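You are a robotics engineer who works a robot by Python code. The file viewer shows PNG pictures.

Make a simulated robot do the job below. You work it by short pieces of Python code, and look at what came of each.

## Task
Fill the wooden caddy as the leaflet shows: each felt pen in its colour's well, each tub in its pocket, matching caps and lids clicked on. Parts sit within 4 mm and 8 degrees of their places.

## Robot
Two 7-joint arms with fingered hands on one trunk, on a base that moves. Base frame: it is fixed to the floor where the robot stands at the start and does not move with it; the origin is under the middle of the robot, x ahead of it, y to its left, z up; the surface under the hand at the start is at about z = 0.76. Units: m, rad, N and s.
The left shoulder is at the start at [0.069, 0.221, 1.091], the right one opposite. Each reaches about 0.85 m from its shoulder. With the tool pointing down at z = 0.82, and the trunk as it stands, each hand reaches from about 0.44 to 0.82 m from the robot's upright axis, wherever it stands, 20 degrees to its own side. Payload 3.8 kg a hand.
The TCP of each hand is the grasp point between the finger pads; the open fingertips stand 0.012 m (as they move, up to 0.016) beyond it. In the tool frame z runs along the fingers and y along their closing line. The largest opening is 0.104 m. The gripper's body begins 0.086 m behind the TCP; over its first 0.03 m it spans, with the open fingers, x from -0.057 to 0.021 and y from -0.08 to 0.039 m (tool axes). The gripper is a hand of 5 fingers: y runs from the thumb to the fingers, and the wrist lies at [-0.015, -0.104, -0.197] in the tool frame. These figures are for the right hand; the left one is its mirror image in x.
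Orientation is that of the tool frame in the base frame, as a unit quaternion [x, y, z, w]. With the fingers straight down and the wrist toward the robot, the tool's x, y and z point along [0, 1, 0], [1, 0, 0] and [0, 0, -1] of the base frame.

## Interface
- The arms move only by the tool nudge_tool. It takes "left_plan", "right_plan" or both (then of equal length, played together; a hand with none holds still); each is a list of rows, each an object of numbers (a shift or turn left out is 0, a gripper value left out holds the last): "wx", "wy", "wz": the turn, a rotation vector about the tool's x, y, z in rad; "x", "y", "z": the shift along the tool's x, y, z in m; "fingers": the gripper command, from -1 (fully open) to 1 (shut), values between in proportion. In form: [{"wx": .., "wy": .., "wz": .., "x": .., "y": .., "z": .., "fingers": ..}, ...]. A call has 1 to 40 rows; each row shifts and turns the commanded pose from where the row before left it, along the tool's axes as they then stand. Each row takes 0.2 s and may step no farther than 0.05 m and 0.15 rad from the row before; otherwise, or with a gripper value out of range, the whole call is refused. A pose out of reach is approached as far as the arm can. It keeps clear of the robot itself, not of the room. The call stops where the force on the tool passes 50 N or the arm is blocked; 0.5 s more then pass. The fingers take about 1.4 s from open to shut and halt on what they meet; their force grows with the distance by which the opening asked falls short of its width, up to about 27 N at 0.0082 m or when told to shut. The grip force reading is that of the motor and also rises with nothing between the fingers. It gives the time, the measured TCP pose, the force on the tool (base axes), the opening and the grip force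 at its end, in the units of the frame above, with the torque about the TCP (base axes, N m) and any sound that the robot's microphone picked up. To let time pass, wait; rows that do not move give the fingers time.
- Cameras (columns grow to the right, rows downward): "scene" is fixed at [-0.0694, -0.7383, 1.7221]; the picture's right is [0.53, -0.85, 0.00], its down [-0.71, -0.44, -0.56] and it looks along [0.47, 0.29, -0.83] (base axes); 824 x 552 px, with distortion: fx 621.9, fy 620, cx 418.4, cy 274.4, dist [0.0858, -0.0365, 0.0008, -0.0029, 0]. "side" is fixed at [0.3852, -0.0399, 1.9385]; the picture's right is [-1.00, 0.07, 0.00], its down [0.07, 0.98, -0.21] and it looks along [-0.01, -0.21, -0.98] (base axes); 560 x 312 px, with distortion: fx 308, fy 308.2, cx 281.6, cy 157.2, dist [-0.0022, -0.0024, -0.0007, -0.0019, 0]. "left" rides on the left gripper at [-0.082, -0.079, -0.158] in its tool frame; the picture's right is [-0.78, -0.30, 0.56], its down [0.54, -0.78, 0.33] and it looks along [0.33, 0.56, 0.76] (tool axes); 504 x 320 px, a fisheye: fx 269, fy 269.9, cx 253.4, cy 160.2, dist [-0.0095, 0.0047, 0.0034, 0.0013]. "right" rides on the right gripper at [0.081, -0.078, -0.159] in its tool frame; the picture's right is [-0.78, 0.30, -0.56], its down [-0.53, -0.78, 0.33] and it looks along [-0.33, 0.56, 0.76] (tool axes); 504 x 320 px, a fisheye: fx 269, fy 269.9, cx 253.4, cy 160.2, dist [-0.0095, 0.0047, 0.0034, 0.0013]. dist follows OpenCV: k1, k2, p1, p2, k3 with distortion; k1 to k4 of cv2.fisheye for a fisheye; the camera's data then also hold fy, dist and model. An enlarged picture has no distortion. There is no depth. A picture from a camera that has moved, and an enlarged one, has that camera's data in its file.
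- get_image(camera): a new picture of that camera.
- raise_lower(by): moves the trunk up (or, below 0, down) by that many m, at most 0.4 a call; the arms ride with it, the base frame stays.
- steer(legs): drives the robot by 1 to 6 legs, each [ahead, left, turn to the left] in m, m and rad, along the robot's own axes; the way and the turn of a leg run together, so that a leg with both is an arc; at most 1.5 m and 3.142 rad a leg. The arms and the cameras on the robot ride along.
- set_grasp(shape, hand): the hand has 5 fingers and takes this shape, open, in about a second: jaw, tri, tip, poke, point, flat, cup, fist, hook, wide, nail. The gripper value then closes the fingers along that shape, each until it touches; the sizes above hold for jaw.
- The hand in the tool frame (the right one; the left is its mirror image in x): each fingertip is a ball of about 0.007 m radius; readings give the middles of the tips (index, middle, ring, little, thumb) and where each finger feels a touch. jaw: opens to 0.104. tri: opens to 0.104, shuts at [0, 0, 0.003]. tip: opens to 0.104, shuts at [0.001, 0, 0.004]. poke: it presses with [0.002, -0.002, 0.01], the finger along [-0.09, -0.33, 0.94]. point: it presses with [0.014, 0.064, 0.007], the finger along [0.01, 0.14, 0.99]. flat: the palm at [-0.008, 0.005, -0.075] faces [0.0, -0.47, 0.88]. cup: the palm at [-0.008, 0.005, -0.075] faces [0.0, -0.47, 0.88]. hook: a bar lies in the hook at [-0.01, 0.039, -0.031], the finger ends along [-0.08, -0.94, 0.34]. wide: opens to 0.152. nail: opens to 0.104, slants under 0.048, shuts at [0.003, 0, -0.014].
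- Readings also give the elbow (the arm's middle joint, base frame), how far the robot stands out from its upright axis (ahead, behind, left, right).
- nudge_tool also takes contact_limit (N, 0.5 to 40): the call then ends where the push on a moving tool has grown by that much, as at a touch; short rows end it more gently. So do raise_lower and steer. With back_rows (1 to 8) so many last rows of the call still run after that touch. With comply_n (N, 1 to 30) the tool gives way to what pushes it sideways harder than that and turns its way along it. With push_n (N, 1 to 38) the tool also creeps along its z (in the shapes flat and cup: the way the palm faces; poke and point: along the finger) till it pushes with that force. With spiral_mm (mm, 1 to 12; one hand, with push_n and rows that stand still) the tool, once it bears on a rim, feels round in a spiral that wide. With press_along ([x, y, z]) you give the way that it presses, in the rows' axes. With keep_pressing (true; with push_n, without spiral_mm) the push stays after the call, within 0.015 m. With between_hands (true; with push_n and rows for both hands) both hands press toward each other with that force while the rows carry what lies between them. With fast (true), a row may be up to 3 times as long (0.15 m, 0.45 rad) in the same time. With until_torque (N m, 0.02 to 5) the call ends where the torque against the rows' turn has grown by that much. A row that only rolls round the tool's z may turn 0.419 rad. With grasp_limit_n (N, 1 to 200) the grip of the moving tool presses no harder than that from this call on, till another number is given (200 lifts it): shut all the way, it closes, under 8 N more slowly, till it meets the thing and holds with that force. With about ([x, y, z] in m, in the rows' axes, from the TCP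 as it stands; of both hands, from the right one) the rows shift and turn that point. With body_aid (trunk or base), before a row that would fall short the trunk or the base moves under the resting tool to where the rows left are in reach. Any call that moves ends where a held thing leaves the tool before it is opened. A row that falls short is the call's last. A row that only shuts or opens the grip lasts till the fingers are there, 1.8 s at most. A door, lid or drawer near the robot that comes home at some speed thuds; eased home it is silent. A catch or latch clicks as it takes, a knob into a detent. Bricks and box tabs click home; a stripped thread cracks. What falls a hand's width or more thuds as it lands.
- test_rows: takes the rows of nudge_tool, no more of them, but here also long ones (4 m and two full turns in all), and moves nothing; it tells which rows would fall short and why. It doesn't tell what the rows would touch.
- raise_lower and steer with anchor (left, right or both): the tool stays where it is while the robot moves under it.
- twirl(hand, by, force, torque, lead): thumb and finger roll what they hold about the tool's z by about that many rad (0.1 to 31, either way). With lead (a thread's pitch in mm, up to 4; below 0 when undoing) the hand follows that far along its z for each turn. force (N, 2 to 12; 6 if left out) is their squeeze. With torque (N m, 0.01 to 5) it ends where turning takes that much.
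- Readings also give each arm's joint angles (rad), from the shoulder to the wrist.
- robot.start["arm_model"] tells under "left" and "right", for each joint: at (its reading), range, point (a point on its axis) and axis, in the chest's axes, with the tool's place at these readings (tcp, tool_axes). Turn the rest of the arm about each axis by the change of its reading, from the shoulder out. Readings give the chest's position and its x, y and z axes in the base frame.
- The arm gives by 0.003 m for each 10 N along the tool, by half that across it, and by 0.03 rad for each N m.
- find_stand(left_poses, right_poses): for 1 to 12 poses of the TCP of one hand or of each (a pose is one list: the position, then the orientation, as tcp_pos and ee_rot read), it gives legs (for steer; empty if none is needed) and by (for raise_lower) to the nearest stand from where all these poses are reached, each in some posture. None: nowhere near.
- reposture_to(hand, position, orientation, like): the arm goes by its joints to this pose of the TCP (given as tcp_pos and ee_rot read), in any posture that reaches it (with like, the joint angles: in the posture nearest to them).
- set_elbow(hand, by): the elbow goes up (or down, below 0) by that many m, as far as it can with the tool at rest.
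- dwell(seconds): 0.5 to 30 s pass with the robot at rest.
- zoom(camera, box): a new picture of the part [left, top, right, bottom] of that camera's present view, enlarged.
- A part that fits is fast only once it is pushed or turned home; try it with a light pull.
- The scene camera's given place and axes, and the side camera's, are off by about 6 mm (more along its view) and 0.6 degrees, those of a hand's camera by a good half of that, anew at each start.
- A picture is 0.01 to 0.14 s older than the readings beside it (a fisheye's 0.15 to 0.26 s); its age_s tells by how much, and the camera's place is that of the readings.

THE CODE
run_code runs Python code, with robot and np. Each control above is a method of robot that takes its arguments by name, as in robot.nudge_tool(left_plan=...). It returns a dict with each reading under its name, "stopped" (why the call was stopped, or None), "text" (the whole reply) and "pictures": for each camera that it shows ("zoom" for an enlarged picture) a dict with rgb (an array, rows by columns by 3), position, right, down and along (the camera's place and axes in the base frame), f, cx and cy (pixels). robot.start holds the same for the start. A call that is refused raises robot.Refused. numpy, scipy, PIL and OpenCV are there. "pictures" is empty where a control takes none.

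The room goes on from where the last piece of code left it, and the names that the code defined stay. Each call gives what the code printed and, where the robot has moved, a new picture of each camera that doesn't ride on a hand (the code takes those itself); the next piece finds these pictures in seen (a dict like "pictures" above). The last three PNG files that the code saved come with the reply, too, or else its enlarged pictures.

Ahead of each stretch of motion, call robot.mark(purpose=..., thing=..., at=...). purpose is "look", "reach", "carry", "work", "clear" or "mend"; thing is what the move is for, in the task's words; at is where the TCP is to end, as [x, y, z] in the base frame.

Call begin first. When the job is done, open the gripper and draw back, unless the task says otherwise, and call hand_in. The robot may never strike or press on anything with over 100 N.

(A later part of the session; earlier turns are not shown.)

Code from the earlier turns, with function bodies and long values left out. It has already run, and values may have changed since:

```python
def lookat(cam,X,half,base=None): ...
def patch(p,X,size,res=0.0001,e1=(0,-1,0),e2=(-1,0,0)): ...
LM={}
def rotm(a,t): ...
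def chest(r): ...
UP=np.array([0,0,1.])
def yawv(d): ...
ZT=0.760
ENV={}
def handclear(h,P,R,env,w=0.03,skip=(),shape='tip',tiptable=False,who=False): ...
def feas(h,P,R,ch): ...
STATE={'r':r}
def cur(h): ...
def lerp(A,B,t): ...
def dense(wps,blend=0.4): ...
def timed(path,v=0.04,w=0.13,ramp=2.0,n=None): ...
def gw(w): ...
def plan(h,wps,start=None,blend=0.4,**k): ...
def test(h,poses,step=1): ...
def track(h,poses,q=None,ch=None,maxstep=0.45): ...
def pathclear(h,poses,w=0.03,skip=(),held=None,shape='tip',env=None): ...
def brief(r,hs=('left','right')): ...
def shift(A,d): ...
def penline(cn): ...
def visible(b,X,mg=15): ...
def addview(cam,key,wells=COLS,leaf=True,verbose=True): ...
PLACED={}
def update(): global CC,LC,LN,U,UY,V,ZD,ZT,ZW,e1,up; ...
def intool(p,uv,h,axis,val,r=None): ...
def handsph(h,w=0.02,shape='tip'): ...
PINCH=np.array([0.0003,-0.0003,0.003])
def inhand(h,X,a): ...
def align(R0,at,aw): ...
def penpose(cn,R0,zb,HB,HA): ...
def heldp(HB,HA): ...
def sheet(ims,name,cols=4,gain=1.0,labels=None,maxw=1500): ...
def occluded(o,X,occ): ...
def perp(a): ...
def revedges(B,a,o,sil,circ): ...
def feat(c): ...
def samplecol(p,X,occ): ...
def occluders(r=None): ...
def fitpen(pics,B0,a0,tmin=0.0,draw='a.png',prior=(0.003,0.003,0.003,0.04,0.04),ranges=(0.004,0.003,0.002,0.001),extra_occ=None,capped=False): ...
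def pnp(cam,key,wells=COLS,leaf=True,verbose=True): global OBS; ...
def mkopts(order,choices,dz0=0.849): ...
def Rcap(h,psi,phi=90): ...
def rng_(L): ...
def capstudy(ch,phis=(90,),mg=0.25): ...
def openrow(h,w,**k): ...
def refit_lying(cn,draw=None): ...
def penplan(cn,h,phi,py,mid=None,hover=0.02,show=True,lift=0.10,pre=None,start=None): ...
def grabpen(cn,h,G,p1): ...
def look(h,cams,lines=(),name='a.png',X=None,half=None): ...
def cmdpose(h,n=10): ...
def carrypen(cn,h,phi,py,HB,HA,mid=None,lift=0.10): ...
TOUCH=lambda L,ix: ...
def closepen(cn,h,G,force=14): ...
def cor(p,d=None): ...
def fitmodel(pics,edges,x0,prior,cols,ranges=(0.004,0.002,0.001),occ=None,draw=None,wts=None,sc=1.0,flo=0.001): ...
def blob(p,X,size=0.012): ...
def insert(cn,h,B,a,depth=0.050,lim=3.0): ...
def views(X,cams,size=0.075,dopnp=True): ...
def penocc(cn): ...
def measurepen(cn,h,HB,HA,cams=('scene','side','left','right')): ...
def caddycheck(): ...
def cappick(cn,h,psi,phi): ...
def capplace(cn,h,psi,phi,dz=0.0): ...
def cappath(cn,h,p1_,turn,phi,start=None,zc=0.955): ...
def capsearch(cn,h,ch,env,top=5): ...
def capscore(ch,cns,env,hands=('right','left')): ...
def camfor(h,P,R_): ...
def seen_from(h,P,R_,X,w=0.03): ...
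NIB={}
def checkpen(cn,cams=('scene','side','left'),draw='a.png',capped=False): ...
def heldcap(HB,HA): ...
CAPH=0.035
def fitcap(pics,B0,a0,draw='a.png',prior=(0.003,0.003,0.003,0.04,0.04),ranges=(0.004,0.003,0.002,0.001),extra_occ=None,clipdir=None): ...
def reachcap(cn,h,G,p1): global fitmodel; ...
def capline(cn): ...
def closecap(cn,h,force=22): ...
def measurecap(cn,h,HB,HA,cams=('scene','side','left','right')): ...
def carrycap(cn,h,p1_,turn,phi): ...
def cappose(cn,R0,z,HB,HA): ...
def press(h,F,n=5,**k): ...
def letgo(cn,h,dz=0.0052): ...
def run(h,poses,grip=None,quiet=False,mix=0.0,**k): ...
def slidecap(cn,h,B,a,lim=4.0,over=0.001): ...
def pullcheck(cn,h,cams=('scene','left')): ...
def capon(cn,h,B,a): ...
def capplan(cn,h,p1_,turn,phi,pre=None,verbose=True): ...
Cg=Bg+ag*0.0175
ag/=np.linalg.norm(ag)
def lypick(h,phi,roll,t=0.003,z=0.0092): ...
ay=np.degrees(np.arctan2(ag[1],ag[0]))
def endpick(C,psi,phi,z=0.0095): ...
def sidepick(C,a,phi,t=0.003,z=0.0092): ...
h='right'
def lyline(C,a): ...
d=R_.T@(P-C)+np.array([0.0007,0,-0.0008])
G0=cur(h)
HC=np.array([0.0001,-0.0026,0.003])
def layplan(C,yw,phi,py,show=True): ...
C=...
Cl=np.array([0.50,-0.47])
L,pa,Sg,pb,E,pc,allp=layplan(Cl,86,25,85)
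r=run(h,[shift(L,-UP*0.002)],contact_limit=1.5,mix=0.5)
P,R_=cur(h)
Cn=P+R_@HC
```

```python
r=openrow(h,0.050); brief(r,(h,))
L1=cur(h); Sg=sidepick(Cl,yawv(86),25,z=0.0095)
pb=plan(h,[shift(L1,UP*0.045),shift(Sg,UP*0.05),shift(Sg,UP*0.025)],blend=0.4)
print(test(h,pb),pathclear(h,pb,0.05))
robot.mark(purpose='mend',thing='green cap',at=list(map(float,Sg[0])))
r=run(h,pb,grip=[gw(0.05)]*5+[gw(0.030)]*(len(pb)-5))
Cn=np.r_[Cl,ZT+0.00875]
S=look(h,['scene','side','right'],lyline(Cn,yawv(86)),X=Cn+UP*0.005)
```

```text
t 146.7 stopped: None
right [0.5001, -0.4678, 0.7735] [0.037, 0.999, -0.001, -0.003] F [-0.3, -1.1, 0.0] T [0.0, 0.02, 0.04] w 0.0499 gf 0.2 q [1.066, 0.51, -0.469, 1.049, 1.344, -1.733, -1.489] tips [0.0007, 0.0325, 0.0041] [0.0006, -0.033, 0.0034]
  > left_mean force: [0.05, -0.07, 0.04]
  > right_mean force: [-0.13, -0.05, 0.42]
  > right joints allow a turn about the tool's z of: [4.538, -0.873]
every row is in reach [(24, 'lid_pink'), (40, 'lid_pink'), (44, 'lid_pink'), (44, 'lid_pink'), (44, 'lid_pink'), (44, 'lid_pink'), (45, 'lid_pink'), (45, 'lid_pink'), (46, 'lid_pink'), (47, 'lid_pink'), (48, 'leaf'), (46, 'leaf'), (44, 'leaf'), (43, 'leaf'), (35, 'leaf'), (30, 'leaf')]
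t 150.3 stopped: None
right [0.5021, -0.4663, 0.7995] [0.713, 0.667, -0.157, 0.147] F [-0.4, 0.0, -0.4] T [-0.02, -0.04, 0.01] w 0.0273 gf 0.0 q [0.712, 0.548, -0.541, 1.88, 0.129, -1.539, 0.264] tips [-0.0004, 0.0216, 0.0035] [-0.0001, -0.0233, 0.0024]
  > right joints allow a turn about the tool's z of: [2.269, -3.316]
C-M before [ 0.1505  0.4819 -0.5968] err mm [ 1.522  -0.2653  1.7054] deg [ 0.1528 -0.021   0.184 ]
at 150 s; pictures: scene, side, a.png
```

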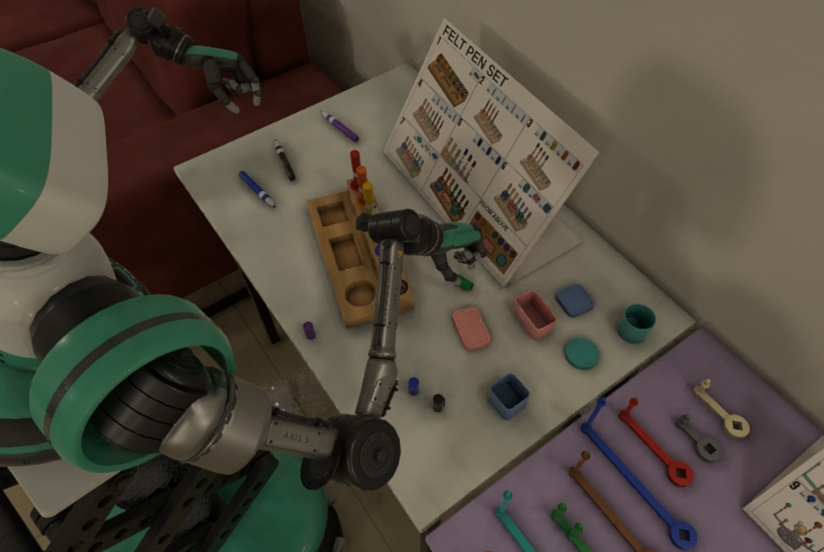

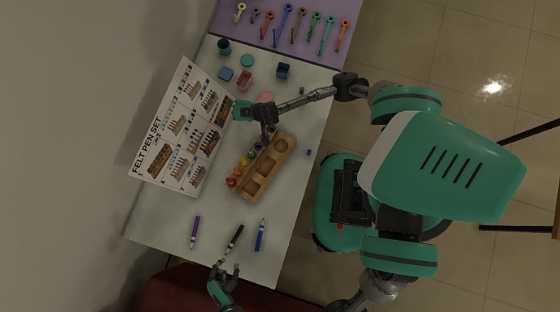

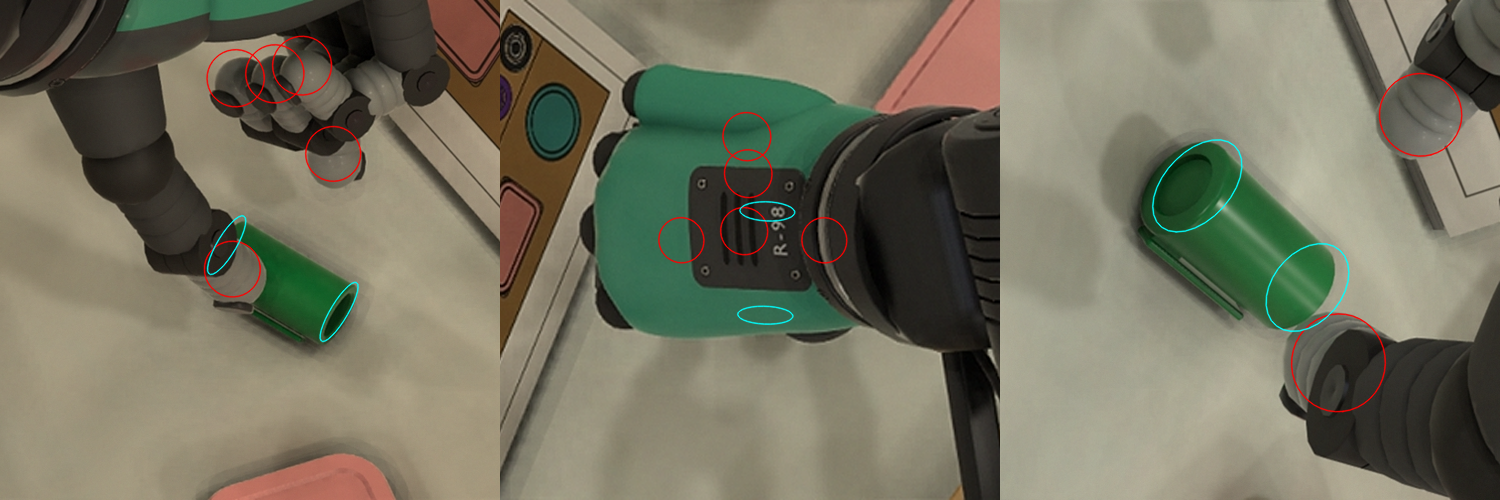

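```python
def fitlying(pics,C0,yw0,draw='b.png'):
    def un(x): return np.r_[C0[:2]+x[:2],ZT+0.00875],yawv(yw0+np.degrees(x[2]))
    sil=[(t,0.00875,'c') for t in np.arange(0.002,CAPH-0.002,0.0015)]
    def edges(x,o):
        C,a=un(x); toward=(o-C)@a>0
        circ=[(0.0,0.00875,-1,'c','near'),(CAPH-0.0005,0.0085,1,'c','far')] if toward else [(0.0,0.00875,-1,'c','far'),(CAPH-0.0005,0.0085,1,'c','near')]
        X,N,T=revedges(C-a*CAPH/2,a,o,sil,circ); left=np.cross(UP,a); keep=~(((X-C)@left>0.004)&(X[:,2]<C[2]+0.001))
        return X[keep],N[keep],[t for t,k in zip(T,keep) if k]
    occ=occluders(); a0=yawv(yw0)
    cols={c:{'c':samplecol(p,[C0+a0*t+UP*0.008 for t in np.arange(-0.012,0.013,0.003)],occ)} for c,p in pics.items()}
    x,info=fitmodel(pics,edges,np.zeros(3),(0.003,0.003,0.06),cols,(0.002,0.001,0.001),occ,draw); print(info,x*[1000,1000,57.3]); return un(x)
S={'scene':lookat('scene',Cn,40)}
Cf,af=fitlying(S,Cn,86); print(Cf,af)
S={'right':lookat('right',Cn,50)}
_=fitlying(S,Cn,86,'a.png')
```

```text
n {'scene': 30} inl 1.00 float {} [-1.532  -0.207   0.3817]
[ 0.4985 -0.4702  0.7692] [0.0631 0.998  0.    ]
n {'right': 34} inl 1.00 float {'right': [-0.1, 0.2, -1.5]} [-0.9647  1.8759  0.6424]
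at 150 s; pictures: b.png, a.png
```

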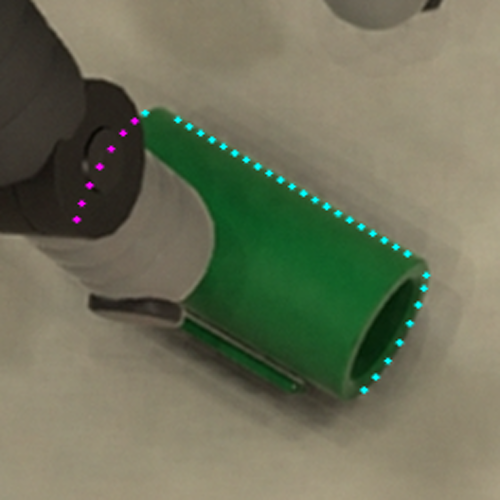

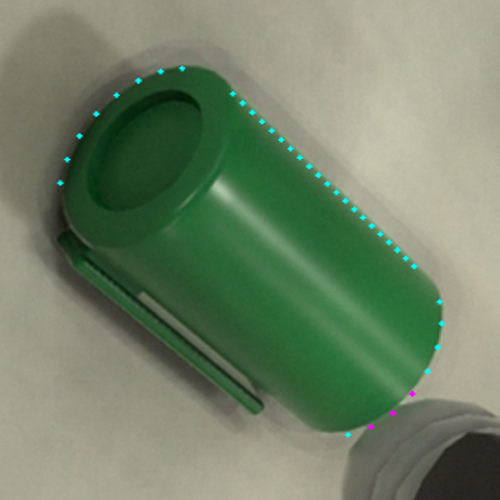

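```python
Cf=np.array([0.4988,-0.4700,ZT+0.00875]); af=yawv(86.5)
Sg=sidepick(Cf,af,25,z=0.0095)
r=run(h,[shift(Sg,UP*0.012),shift(Sg,UP*0.006)],mix=0.0)
r=run(h,[shift(Sg,-UP*0.004)],contact_limit=2.0,mix=0.3)
P,R_=cur(h); print('cap centre in tool',R_.T@(Cf-P)*1000); t=np.array(r['right_fingertips']); print('tip heights',((P+t[[0,4]]@R_.T)[:,2]-ZT)*1000)
S=look(h,['scene','right'],lyline(Cf,af),X=Cf+UP*0.005)
```

```text
t 151.2 stopped: None
right [0.4997, -0.4665, 0.7796] [0.709, 0.671, -0.156, 0.148] F [-0.3, -1.1, -0.3] T [0.02, -0.03, 0.0] w 0.0273 gf 0.2 q [0.675, 0.553, -0.552, 1.866, 0.112, -1.491, 0.276] tips [-0.0004, 0.0216, 0.0035] [-0.0001, -0.0233, 0.0024]
  > right joints allow a turn about the tool's z of: [2.443, -3.316]
C-M before [-1.6426  0.0261 -1.7164] err mm [ 0.3566 -0.4702  0.8054] deg [ 0.1523 -0.0383  0.3519]
t 152.3 stopped: stopped in row 1 (right hand): the force on the tool changed by as much as was asked; the commanded pose now lies on the row's line, as far along as the tool got
right [0.5003, -0.4663, 0.7724] [0.713, 0.667, -0.158, 0.147] F [-0.2, 0.1, 0.3] T [0.0, 0.0, -0.02] w 0.0286 gf 0.0 q [0.668, 0.548, -0.555, 1.857, 0.098, -1.484, 0.288] tips [-0.0004, 0.0216, 0.0035] [-0.0001, -0.0233, 0.0024]
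  > right joints allow a turn about the tool's z of: [2.967, -2.967]
  > stopped in row 1 (right hand): the force on the tool changed by as much as was asked; the commanded pose now lies on the row's line, as far along as the tool got
C-M before [-0.3493  0.5404 -0.6817] err mm [ 0.9566 -0.2702  3.6054] deg [ 0.0762  0.0612 -0.3329]
cap centre in tool [-2.0889 -1.2456  4.5024]
tip heights [8.9209 9.8437]
at 152 s; pictures: scene, side, a.png
```

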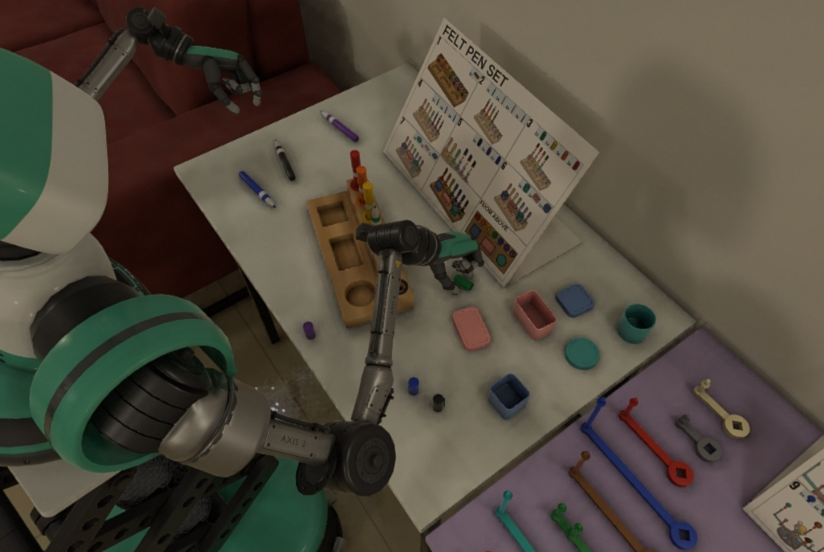

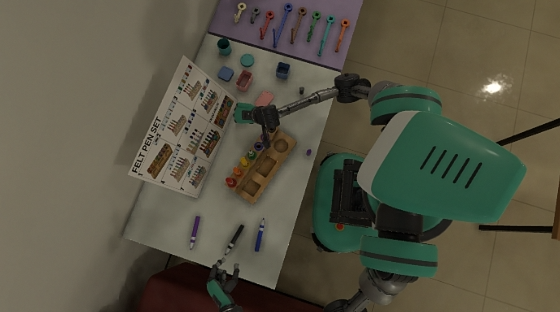

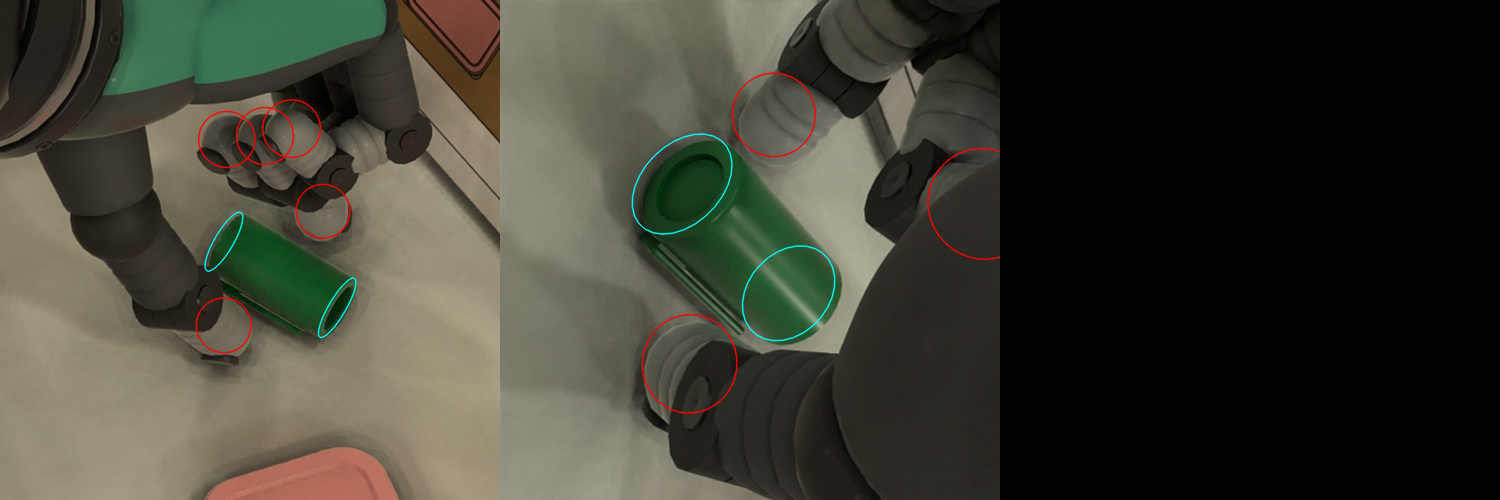

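```python
P,R_=cur(h); C=cmdpose(h,6); print((C-P)*1000)
d=R_.T@(P-C)+np.array([0,-0.0007,0])
r=robot.nudge_tool(right_plan=[dict(x=d[0],y=d[1],z=d[2],fingers=gw(0.023)),dict(fingers=1.0)],grasp_limit_n=14); STATE['r']=r; brief(r,(h,))
P,R_=cur(h); print('cap centre in tool',R_.T@(Cf-P)*1000); t=np.array(r['right_fingertips']); print('tip heights',((P+t[[0,4]]@R_.T)[:,2]-ZT)*1000)
S=look(h,['scene','right'],lyline(Cf,af),X=Cf+UP*0.005)
```

```text
[-1.0594  0.4117 -0.1871]
t 153.6 stopped: None
right [0.5008, -0.4667, 0.7741] [0.713, 0.667, -0.158, 0.147] F [0.4, 0.6, 0.7] T [0.01, 0.01, -0.02] w 0.0183 gf 13.9 q [0.668, 0.55, -0.555, 1.857, 0.099, -1.482, 0.286] tips [0.0009, 0.0131, 0.0038] [0.0, -0.0128, 0.002]
  > right_touch: [[0.0021, 0.0098, 0.0047], -, -, -, [0.0007, -0.0083, 0.0026]]
  > right joints allow a turn about the tool's z of: [2.967, -2.967]
cap centre in tool [-1.0405 -1.7693  5.8905]
tip heights [ 9.8107 11.8522]
at 154 s; pictures: scene, side, a.png
```

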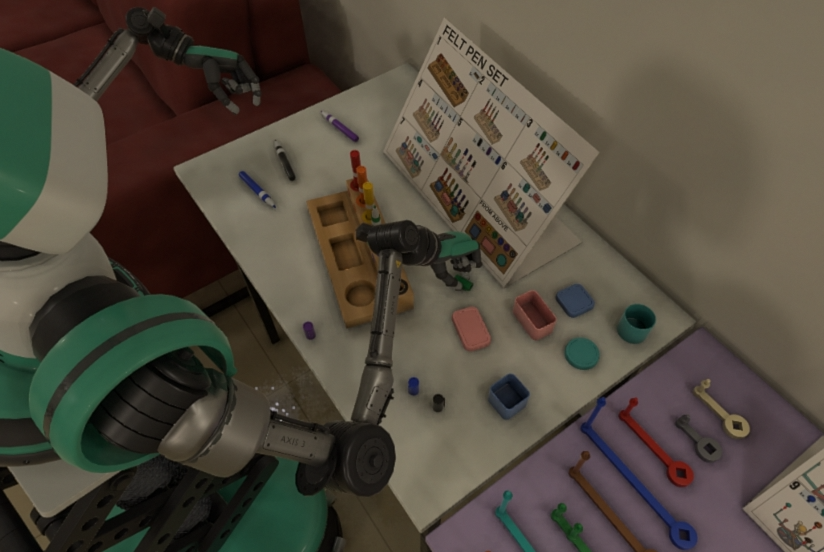

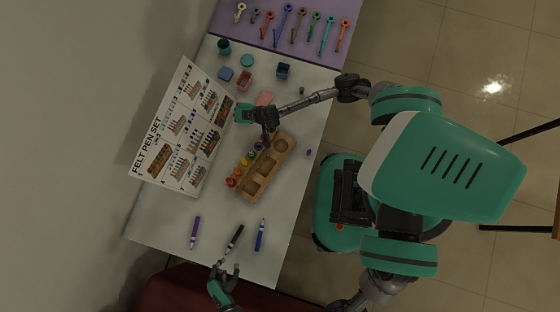

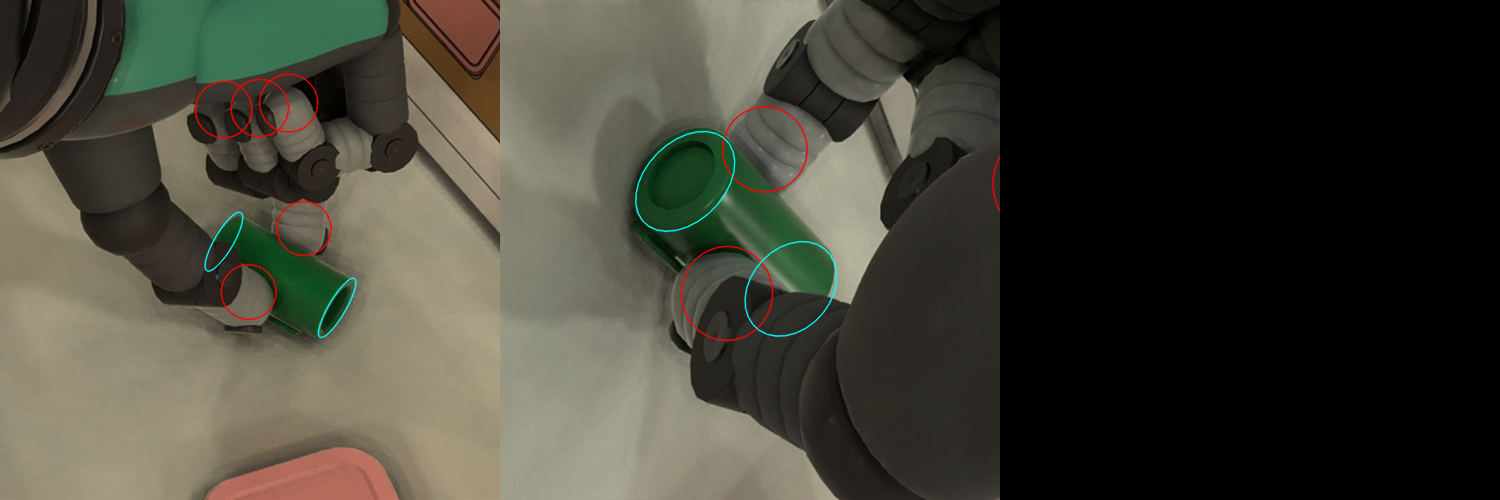

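```python
G1=cur(h); HB,HA=inhand(h,Cf-af*CAPH/2,af); HB[1]=0.0
E=capplace('green',h,85-90,25,0.034)
robot.mark(purpose='mend',thing='green cap',at=list(map(float,E[0])))
r=run(h,plan(h,[shift(G1,UP*0.025)]))
P,R_=cur(h); S=look(h,['scene','right'],lyline(P+R_@(HB+HA*CAPH/2),R_@HA),X=P)
```

```text
t 154.5 stopped: None
right [0.4999, -0.4663, 0.7999] [0.713, 0.667, -0.158, 0.147] F [0.1, 1.0, 0.0] T [-0.01, 0.06, -0.02] w 0.0181 gf 14.4 q [0.709, 0.546, -0.534, 1.881, 0.127, -1.541, 0.258] tips [0.0009, 0.0131, 0.0038] [0.0, -0.0128, 0.002]
  > right_touch: [[0.0016, 0.0079, 0.004], -, -, -, [0.0009, -0.0081, 0.0021]]
  > right joints allow a turn about the tool's z of: [2.269, -3.316]
C-M before [-1.5582  0.8331 -1.1826] err mm [-0.9  0.4  0.8] deg [0. 0. 0.]
at 155 s; pictures: scene, side, a.png
```

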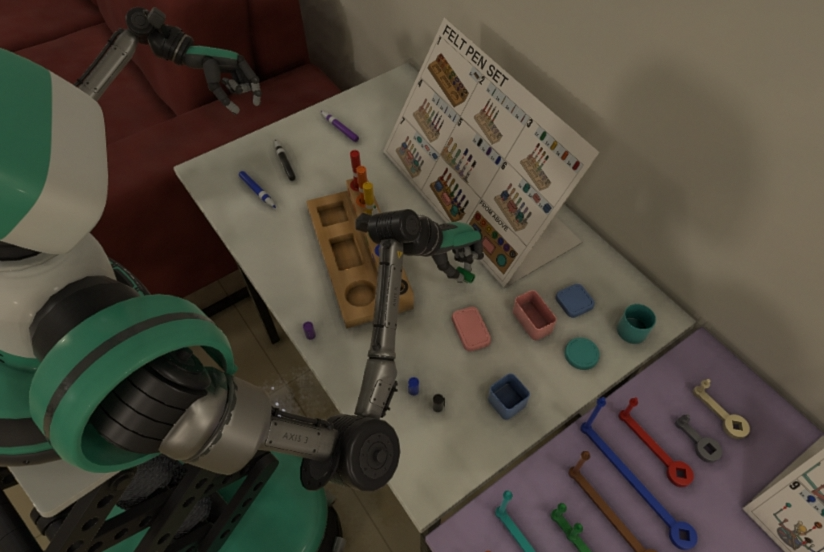

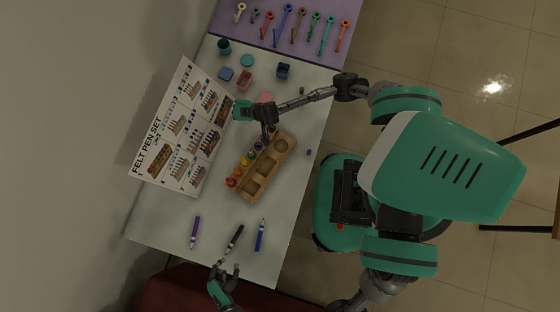

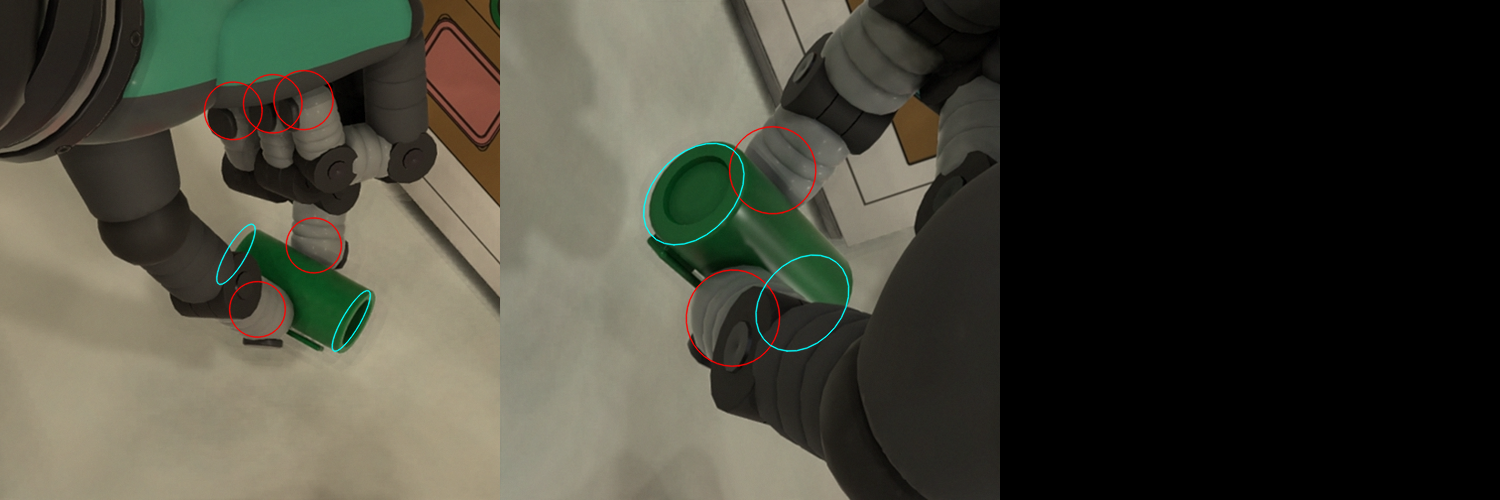

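```python
print(NIB['green'])
E=cappose('green',Rcap(h,-5,25),NIB['green'][2]+0.007,HB,HA)
s=cur(h); pc=plan(h,[shift(s,UP*0.11),shift(E,UP*0.03),E],blend=0.4)
print(len(pc),test(h,pc+[shift(E,-UP*0.036)])); q,m=track(h,pc+[shift(E,-UP*0.036)]); print(np.round(m,2))
c=pathclear(h,pc,0.018,skip=('cap_green',),held=heldcap(HB,HA)); print(c)
assert min(c[:-2])[0]>12
r=run(h,pc)
B,a,S=measurecap('green',h,HB,HA)
```

```text
[ 0.4816 -0.2941  0.8938]
17 every row is in reach
[0.44 0.38 0.29 0.25 0.27 0.31 0.37 0.38 0.45 0.53 0.54 0.53 0.52 0.52 0.52 0.53 0.54 0.58]
[(35, 'held:table'), (58, 'pen_green'), (84, 'leaf'), (104, 'leaf'), (112, 'bar'), (110, 'bar'), (100, 'held:pen_green'), (88, 'held:pen_green'), (77, 'held:pen_green'), (67, 'held:pen_green'), (58, 'held:pen_green'), (47, 'held:pen_green'), (37, 'held:pen_green'), (31, 'held:pen_green'), (30, 'held:pen_green'), (11, 'held:pen_green'), (1, 'held:pen_green')]
t 158.3 stopped: None
right [0.4828, -0.2986, 0.9252] [0.624, 0.569, 0.392, -0.364] F [-1.7, 0.3, 0.0] T [0.03, 0.02, 0.01] w 0.018 gf 13.8 q [0.463, 0.257, 0.005, 1.972, 1.161, -1.292, 0.604] tips [0.0009, 0.0131, 0.0038] [0.0013, -0.0137, 0.0023]
  > right_touch: [[0.0016, 0.0083, 0.0037], -, -, -, [0.0019, -0.0073, 0.0031]]
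  > right joints allow a turn about the tool's z of: [2.793, -3.142]
C-M before [ 1.1539 -0.4156 -1.259 ] err mm [1.3092 0.1944 3.517 ] deg [-0.3551  0.1674  0.0201]
left 18 true-read at TCP mm [ 0.5963  0.4958 -3.0289] rot deg [-0.0865  0.0171  0.0033] rms 0.18136431070021014
right 12 true-read at TCP mm [-0.0249 -1.5458  1.9719] rot deg [ 0.0708 -0.0693 -0.1349] rms 0.07296427465059081
cap fit n {'scene': 33, 'side': 43, 'left': 48, 'right': 34} inl 0.82 float {'left': [-0.1, 0.2, -0.4], 'right': [0.5, 0.5, 0.9]} rim [ 0.4818 -0.293   0.9044] axis [ 0.0404 -0.0013  0.9992]
rim-nib [ 0.2123  1.076  10.6544] tilt 2.3161661512685416 vs predicted [-1.2183  0.8308  0.1682]
at 158 s; pictures: scene, side, a.png
```

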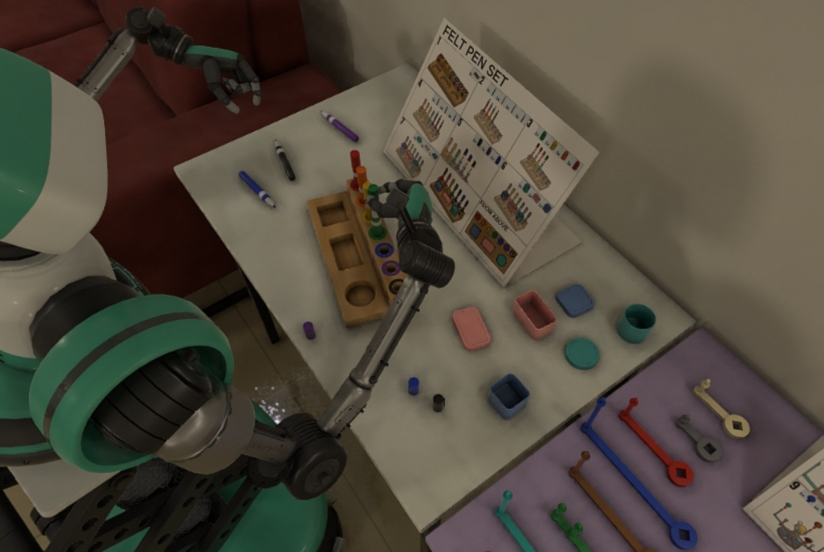

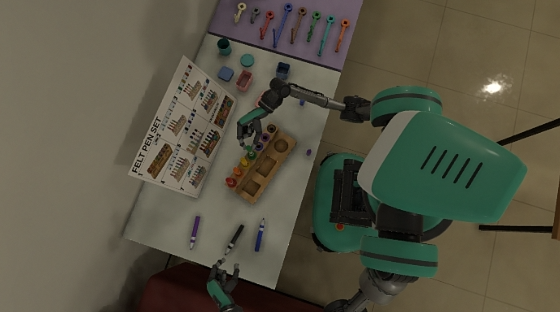

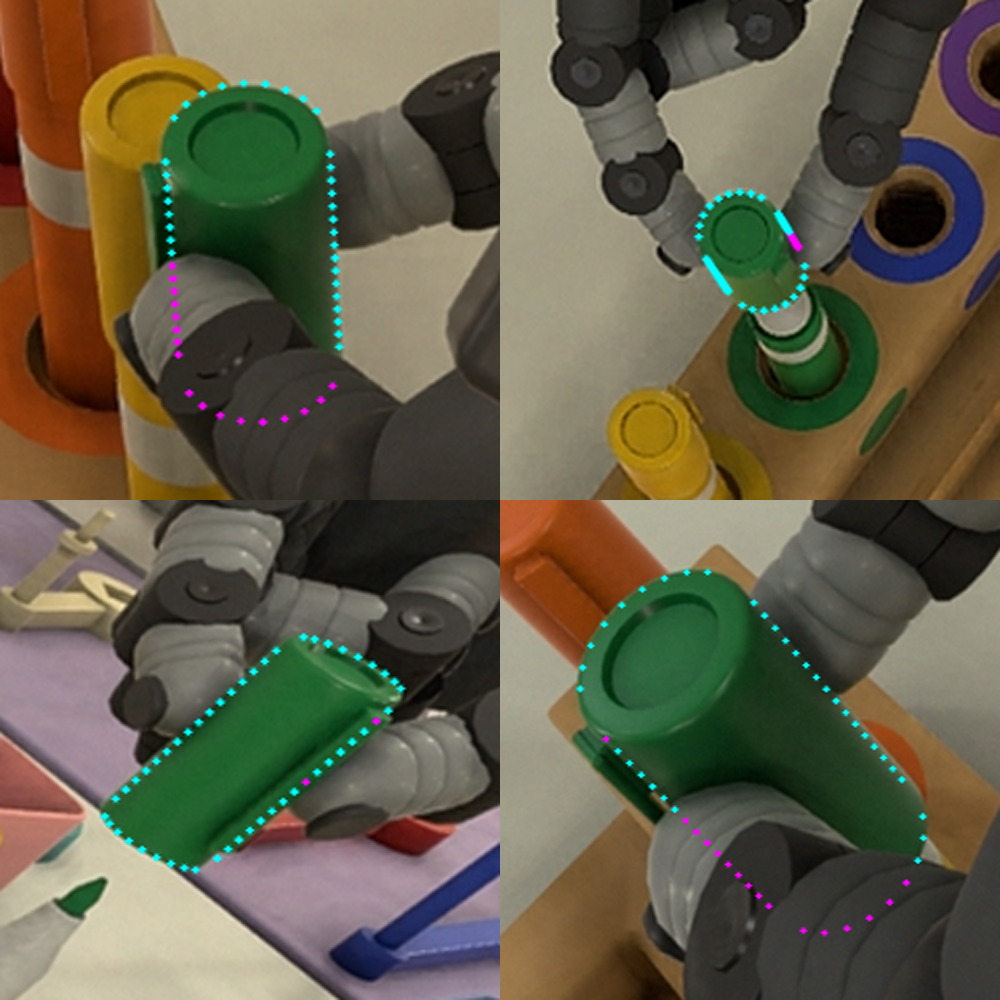

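```python
HB2,HA2,d=slidecap('green',h,B,a)
ch=chest(STATE['r'])
for psi in range(-30,141,15):
    print(psi,[(phi,round(float(feas(h,*capplace('green',h,psi,phi),ch)),2),round(handclear(h,*capplace('green',h,psi,phi),ENV,0.016,skip=('pen_green','cap_green'))*1000),round(handclear(h,*capplace('green',h,psi,phi),ENV,0.030,skip=('pen_green','cap_green'))*1000)) for phi in (60,75,90)])
S=look(h,['scene','side','left'],[],X=LM['well_green']+UP*0.065)
```

```text
t 160.3 stopped: None
right [0.4815, -0.2992, 0.8868] [0.614, 0.577, 0.407, -0.352] F [-0.9, 0.0, 3.6] T [0.0, 0.01, 0.01] w 0.0178 gf 13.8 q [0.379, 0.237, 0.012, 1.932, 1.192, -1.21, 0.452] tips [0.002, 0.0126, 0.0027] [0.0025, -0.013, 0.0018]
  > right_touch: [[0.0014, 0.0076, 0.0054], -, -, -, [0.0022, -0.0075, 0.0035]]
  > right joints allow a turn about the tool's z of: [2.793, -2.967]
  > heard: snap
C-M before [-1.6707 -0.3521 -3.7018] err mm [-0.4314  0.2687 -0.1667] deg [ 0.2504 -0.3247  0.0647]
rim rel. seat [-0.5043  0.179  -1.1426]
-30 [(60, 0.31, 23, 25), (75, 0.41, 23, 25), (90, 0.54, 22, 25)]
-15 [(60, 0.38, 19, 19), (75, 0.42, 19, 19), (90, 0.49, 17, 18)]
0 [(60, 0.5, 15, 13), (75, 0.47, 15, 14), (90, 0.48, 12, 11)]
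15 [(60, 0.65, 12, 8), (75, 0.56, 10, 8), (90, 0.5, 7, 5)]
30 [(60, 0.83, 8, 4), (75, 0.69, 6, 2), (90, 0.56, 3, 0)]
45 [(60, 0.81, 4, -1), (75, 0.83, 3, -2), (90, 0.65, 3, -2)]
60 [(60, 0.65, 2, -3), (75, 0.84, 3, -2), (90, 0.76, 5, 0)]
75 [(60, 0.58, 2, -1), (75, 0.74, 5, 2), (90, 0.87, 9, 5)]
90 [(60, 0.36, -3, -3), (75, 0.63, 4, 4), (90, 0.81, 10, 10)]
105 [(60, 0.11, -5, -5), (75, 0.48, 1, 1), (90, 0.71, 10, 10)]
120 [(60, -1.0, -8, -8), (75, 0.32, 1, 1), (90, 0.55, 11, 11)]
135 [(60, -1.0, -8, -8), (75, 0.18, 3, 3), (90, 0.41, 14, 14)]
at 160 s; pictures: scene, side, a.png
```

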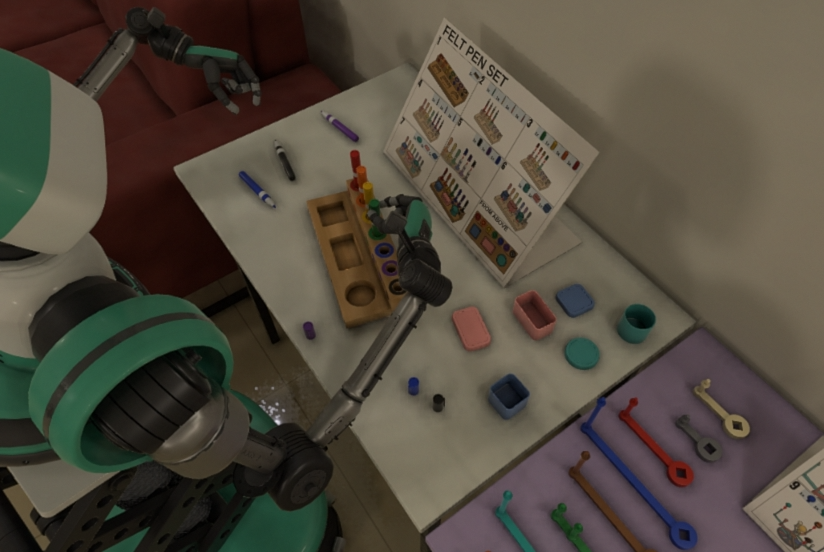

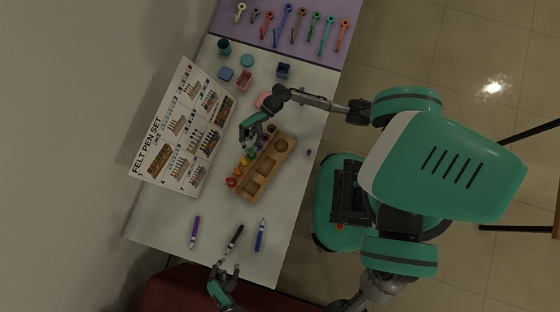

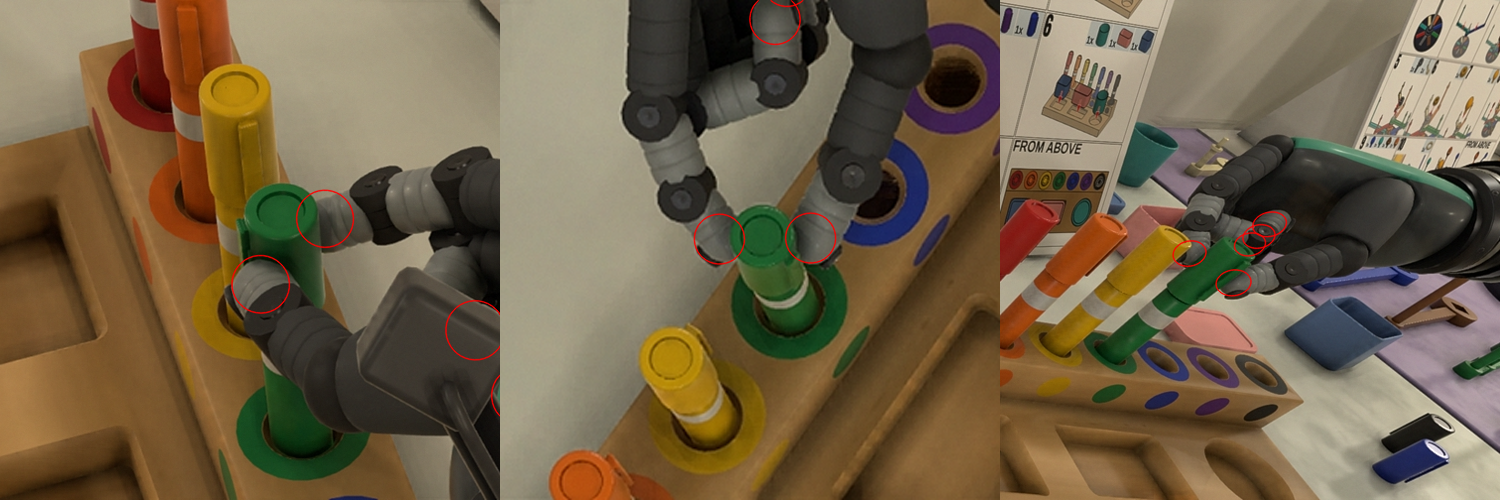

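```python
PLACED['green']=True; ENV.pop('cap_green'); update()
T0=capplace('green',h,-8,90,0.003); s=cur(h)
X0=s[0]+s[1]@PINCH; X1=T0[0]+T0[1]@PINCH
way=[]
for t in np.linspace(0,1,9)[1:]:
    R_=lerp(s,T0,t)[1]; X=X0+(X1-X0)*min(1,t*2); way.append((X-R_@PINCH,R_))
p=timed(dense([s]+way,0.3))
tw=[capplace('green',h,-8+98*t,90,0.009) for t in np.linspace(0,1,14)]
print(len(p),test(h,p+tw)); q,m=track(h,p+tw); print(np.round(m,2)); print(pathclear(h,p,0.030,skip=('pen_green',))); print(pathclear(h,tw,0.014,skip=('pen_green',)))
```

```text
11 every row is in reach
[0.57 0.53 0.5  0.47 0.45 0.43 0.43 0.41 0.34 0.25 0.23 0.21 0.29 0.35 0.41 0.46 0.5  0.52 0.53 0.53 0.51 0.48 0.44 0.39 0.33]
[(18, 'pen_yellow'), (17, 'pen_yellow'), (17, 'pen_yellow'), (16, 'pen_yellow'), (16, 'pen_yellow'), (16, 'pen_yellow'), (16, 'pen_yellow'), (16, 'pen_yellow'), (16, 'pen_yellow'), (16, 'pen_yellow'), (15, 'pen_yellow')]
[(16, 'pen_yellow'), (14, 'pen_yellow'), (12, 'pen_yellow'), (10, 'pen_yellow'), (9, 'pen_yellow'), (8, 'pen_yellow'), (7, 'pen_yellow'), (7, 'pen_yellow'), (7, 'pen_yellow'), (8, 'pen_yellow'), (9, 'pen_yellow'), (11, 'pen_yellow'), (12, 'pen_yellow'), (14, 'pen_yellow')]
at 160 s; pictures: scene, side
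```

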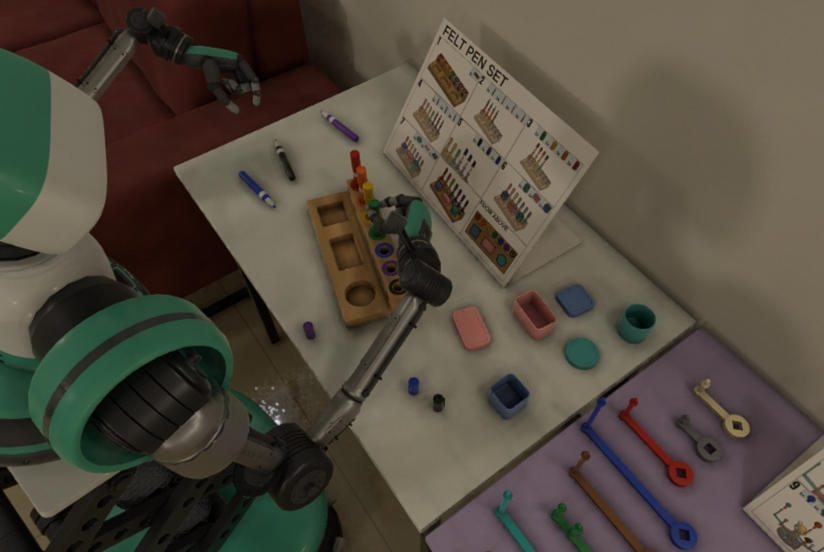

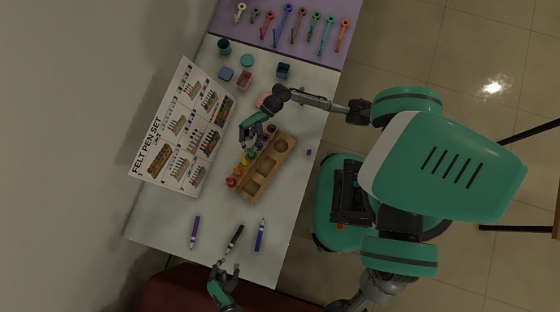

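```python
T0=capplace('green',h,-3,90,0.003)
robot.mark(purpose='mend',thing='green cap',at=list(map(float,T0[0])))
r=openrow(h,0.032); brief(r,(h,))
s=cur(h); X0=s[0]+s[1]@PINCH; X1=T0[0]+T0[1]@PINCH
way=[]
for t in np.linspace(0,1,9)[1:]:
    R_=lerp(s,T0,t)[1]; X=X0+(X1-X0)*min(1,t*2); way.append((X-R_@PINCH,R_))
p=timed(dense([s]+way,0.3))
r=run(h,p)
B_,a_=checkpen('green',capped=True,draw='b.png')
top=B_+a_*(0.0967+CAPH); P,R_=cur(h); print('cap top in tool',R_.T@(top-P)*1000)
ims=[]
for c in ('side','scene','left'):
    pp=lookat(c,top,{'side':26,'scene':40,'left':40}[c]); im,PP=patch(cor(pp),top-UP*0.002,0.04,0.0001); ims.append(im)
sheet(ims,'a.png',3,1.6)
```

```text
t 161.8 stopped: None
right [0.4813, -0.299, 0.8858] [0.615, 0.577, 0.407, -0.352] F [0.7, -0.5, 0.0] T [0.02, 0.0, 0.01] w 0.0319 gf 0.0 q [0.377, 0.237, 0.01, 1.932, 1.19, -1.21, 0.45] tips [-0.0008, 0.0225, 0.0041] [-0.0004, -0.024, 0.0036]
  > left_mean force: [-0.07, 0.16, 0.03]
  > right_mean force: [-0.24, 0.04, 0.87]
  > right joints allow a turn about the tool's z of: [2.793, -2.967]
t 165.2 stopped: None
right [0.4814, -0.2938, 0.8927] [0.725, 0.689, 0.0, 0.0] F [0.5, -0.3, -0.5] T [0.02, 0.04, -0.01] w 0.0322 gf 0.0 q [0.932, 0.394, -0.637, 2.04, 0.447, -1.778, 0.654] tips [-0.0008, 0.0225, 0.0041] [-0.0004, -0.024, 0.0036]
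  > right joints allow a turn about the tool's z of: [2.443, -3.665]
C-M before [-0.2634 -0.3933 -0.2018] err mm [-0.8653  0.234  -1.4489] deg [-0.      0.      0.0832]
left 18 true-read at TCP mm [ 0.6085  0.7933 -2.5976] rot deg [-0.0851 -0.0286 -0.0012] rms 0.18077505080041226
pen fit n {'scene': 40, 'side': 38, 'left': 42} inl 0.97 float {'left': [0.2, -0.1, 0.3]} butt [ 0.4813 -0.2934  0.769 ] axis [0.0038 0.0005 1.    ]
green butt rel well [ -0.7104   0.3644 -46.4507] nib rel well [-0.2408  0.4317 78.0484] tilt 0.21832197927481575
cap top in tool [ 0.535   0.3411 -8.023 ]
at 165 s; pictures: scene, side, b.png, a.png
```

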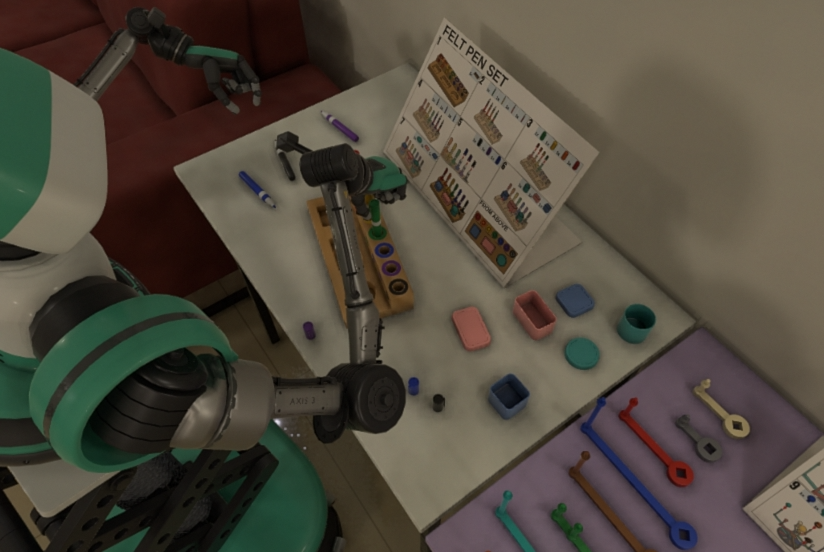

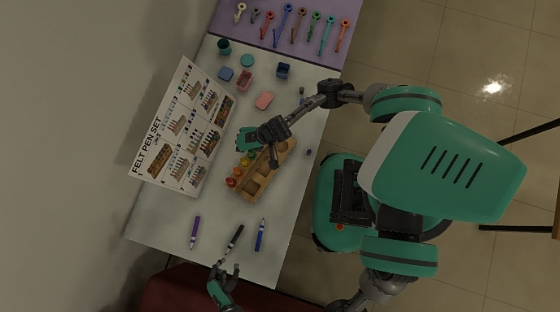

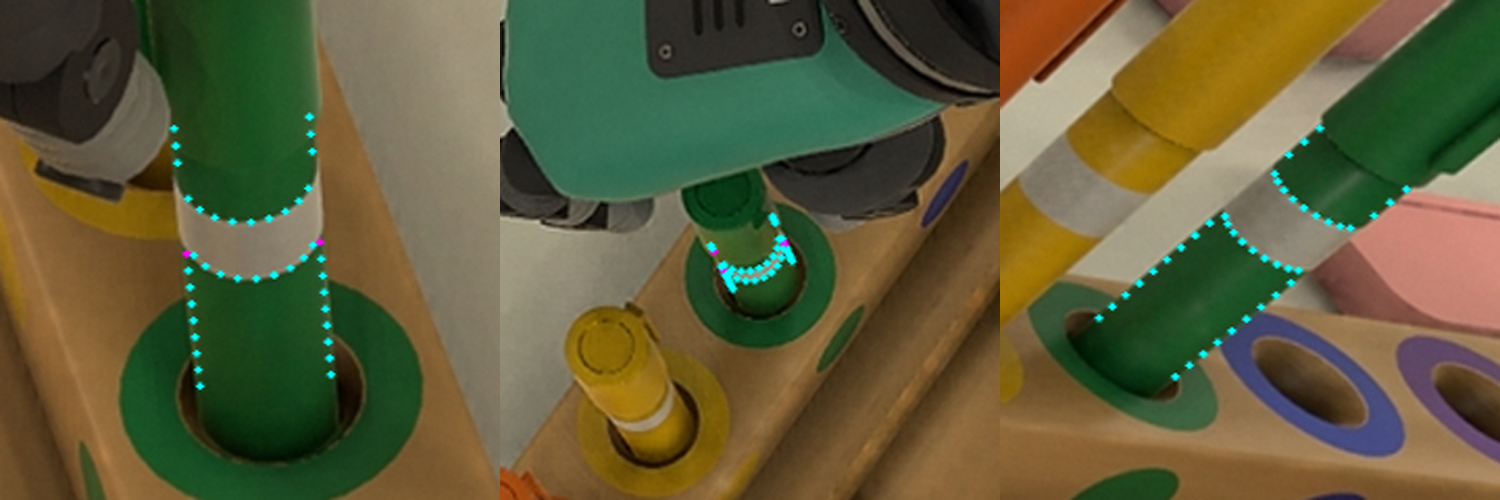

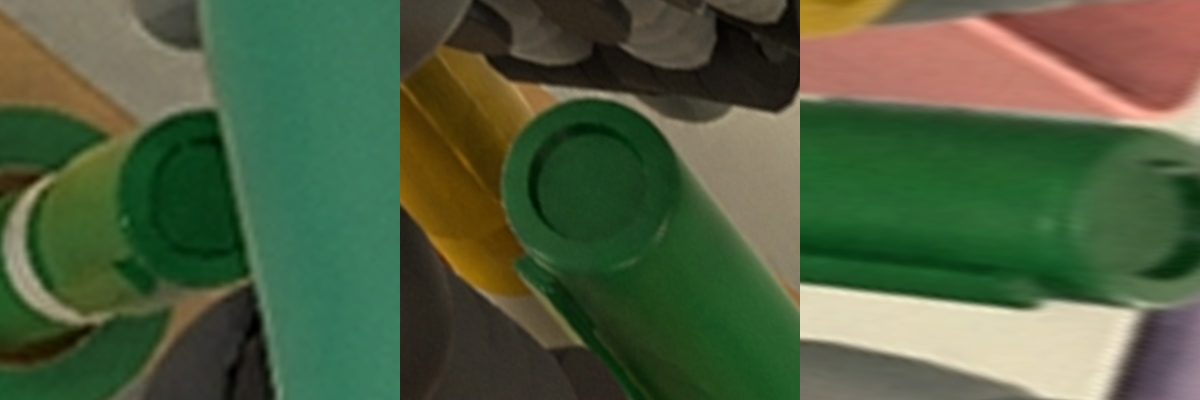

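```python
r=robot.nudge_tool(right_plan=[dict(fingers=1.0)],grasp_limit_n=14); STATE['r']=r; brief(r,(h,))
t=r[h+'_fingertips']; print('sep',t[0][1]-t[4][1])
assert r['right_gripper_force']>12
lift=pullcheck('green',h)
```

```text
t 166.7 stopped: None
right [0.4814, -0.2937, 0.8927] [0.725, 0.689, 0.0, 0.0] F [1.0, 0.3, -0.3] T [-0.03, 0.0, 0.0] w 0.014 gf 13.8 q [0.932, 0.394, -0.637, 2.04, 0.447, -1.778, 0.654] tips [0.0021, 0.0121, 0.0034] [0.001, -0.0149, 0.0027]
  > left_mean force: [0.08, 0.17, -0.04]
  > right_mean force: [-0.11, 0.19, -0.12]
  > right_touch: [[0.0005, 0.0083, 0.0042], -, -, -, [0.0021, -0.0085, 0.0031]]
  > right joints allow a turn about the tool's z of: [2.443, -3.665]
sep 0.027
t 167.6 stopped: None
right [0.4821, -0.2929, 0.8992] [0.725, 0.689, 0.0, 0.0] F [0.8, 0.8, -0.6] T [-0.02, -0.03, 0.0] w 0.0134 gf 13.9 q [0.941, 0.391, -0.632, 2.042, 0.452, -1.791, 0.654] tips [0.0009, 0.0118, 0.0039] [0.001, -0.0149, 0.0027]
  > right_touch: [[0.0002, 0.0084, 0.0042], -, -, -, [0.0007, -0.009, 0.0029]]
  > right joints allow a turn about the tool's z of: [2.269, -3.665]
C-M before [ 0.4538 -0.5173  0.71  ] err mm [0.7 0.8 0.5] deg [0. 0. 0.]
pen fit n {'scene': 40, 'left': 42} inl 0.94 float {'left': [-0.5, -0.4, 2.3]} butt [ 0.4815 -0.2937  0.7748] axis [-0.0085  0.0011  1.    ]
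pen lifted by mm 5.327847121031917
at 168 s; pictures: scene, side, b.png
```

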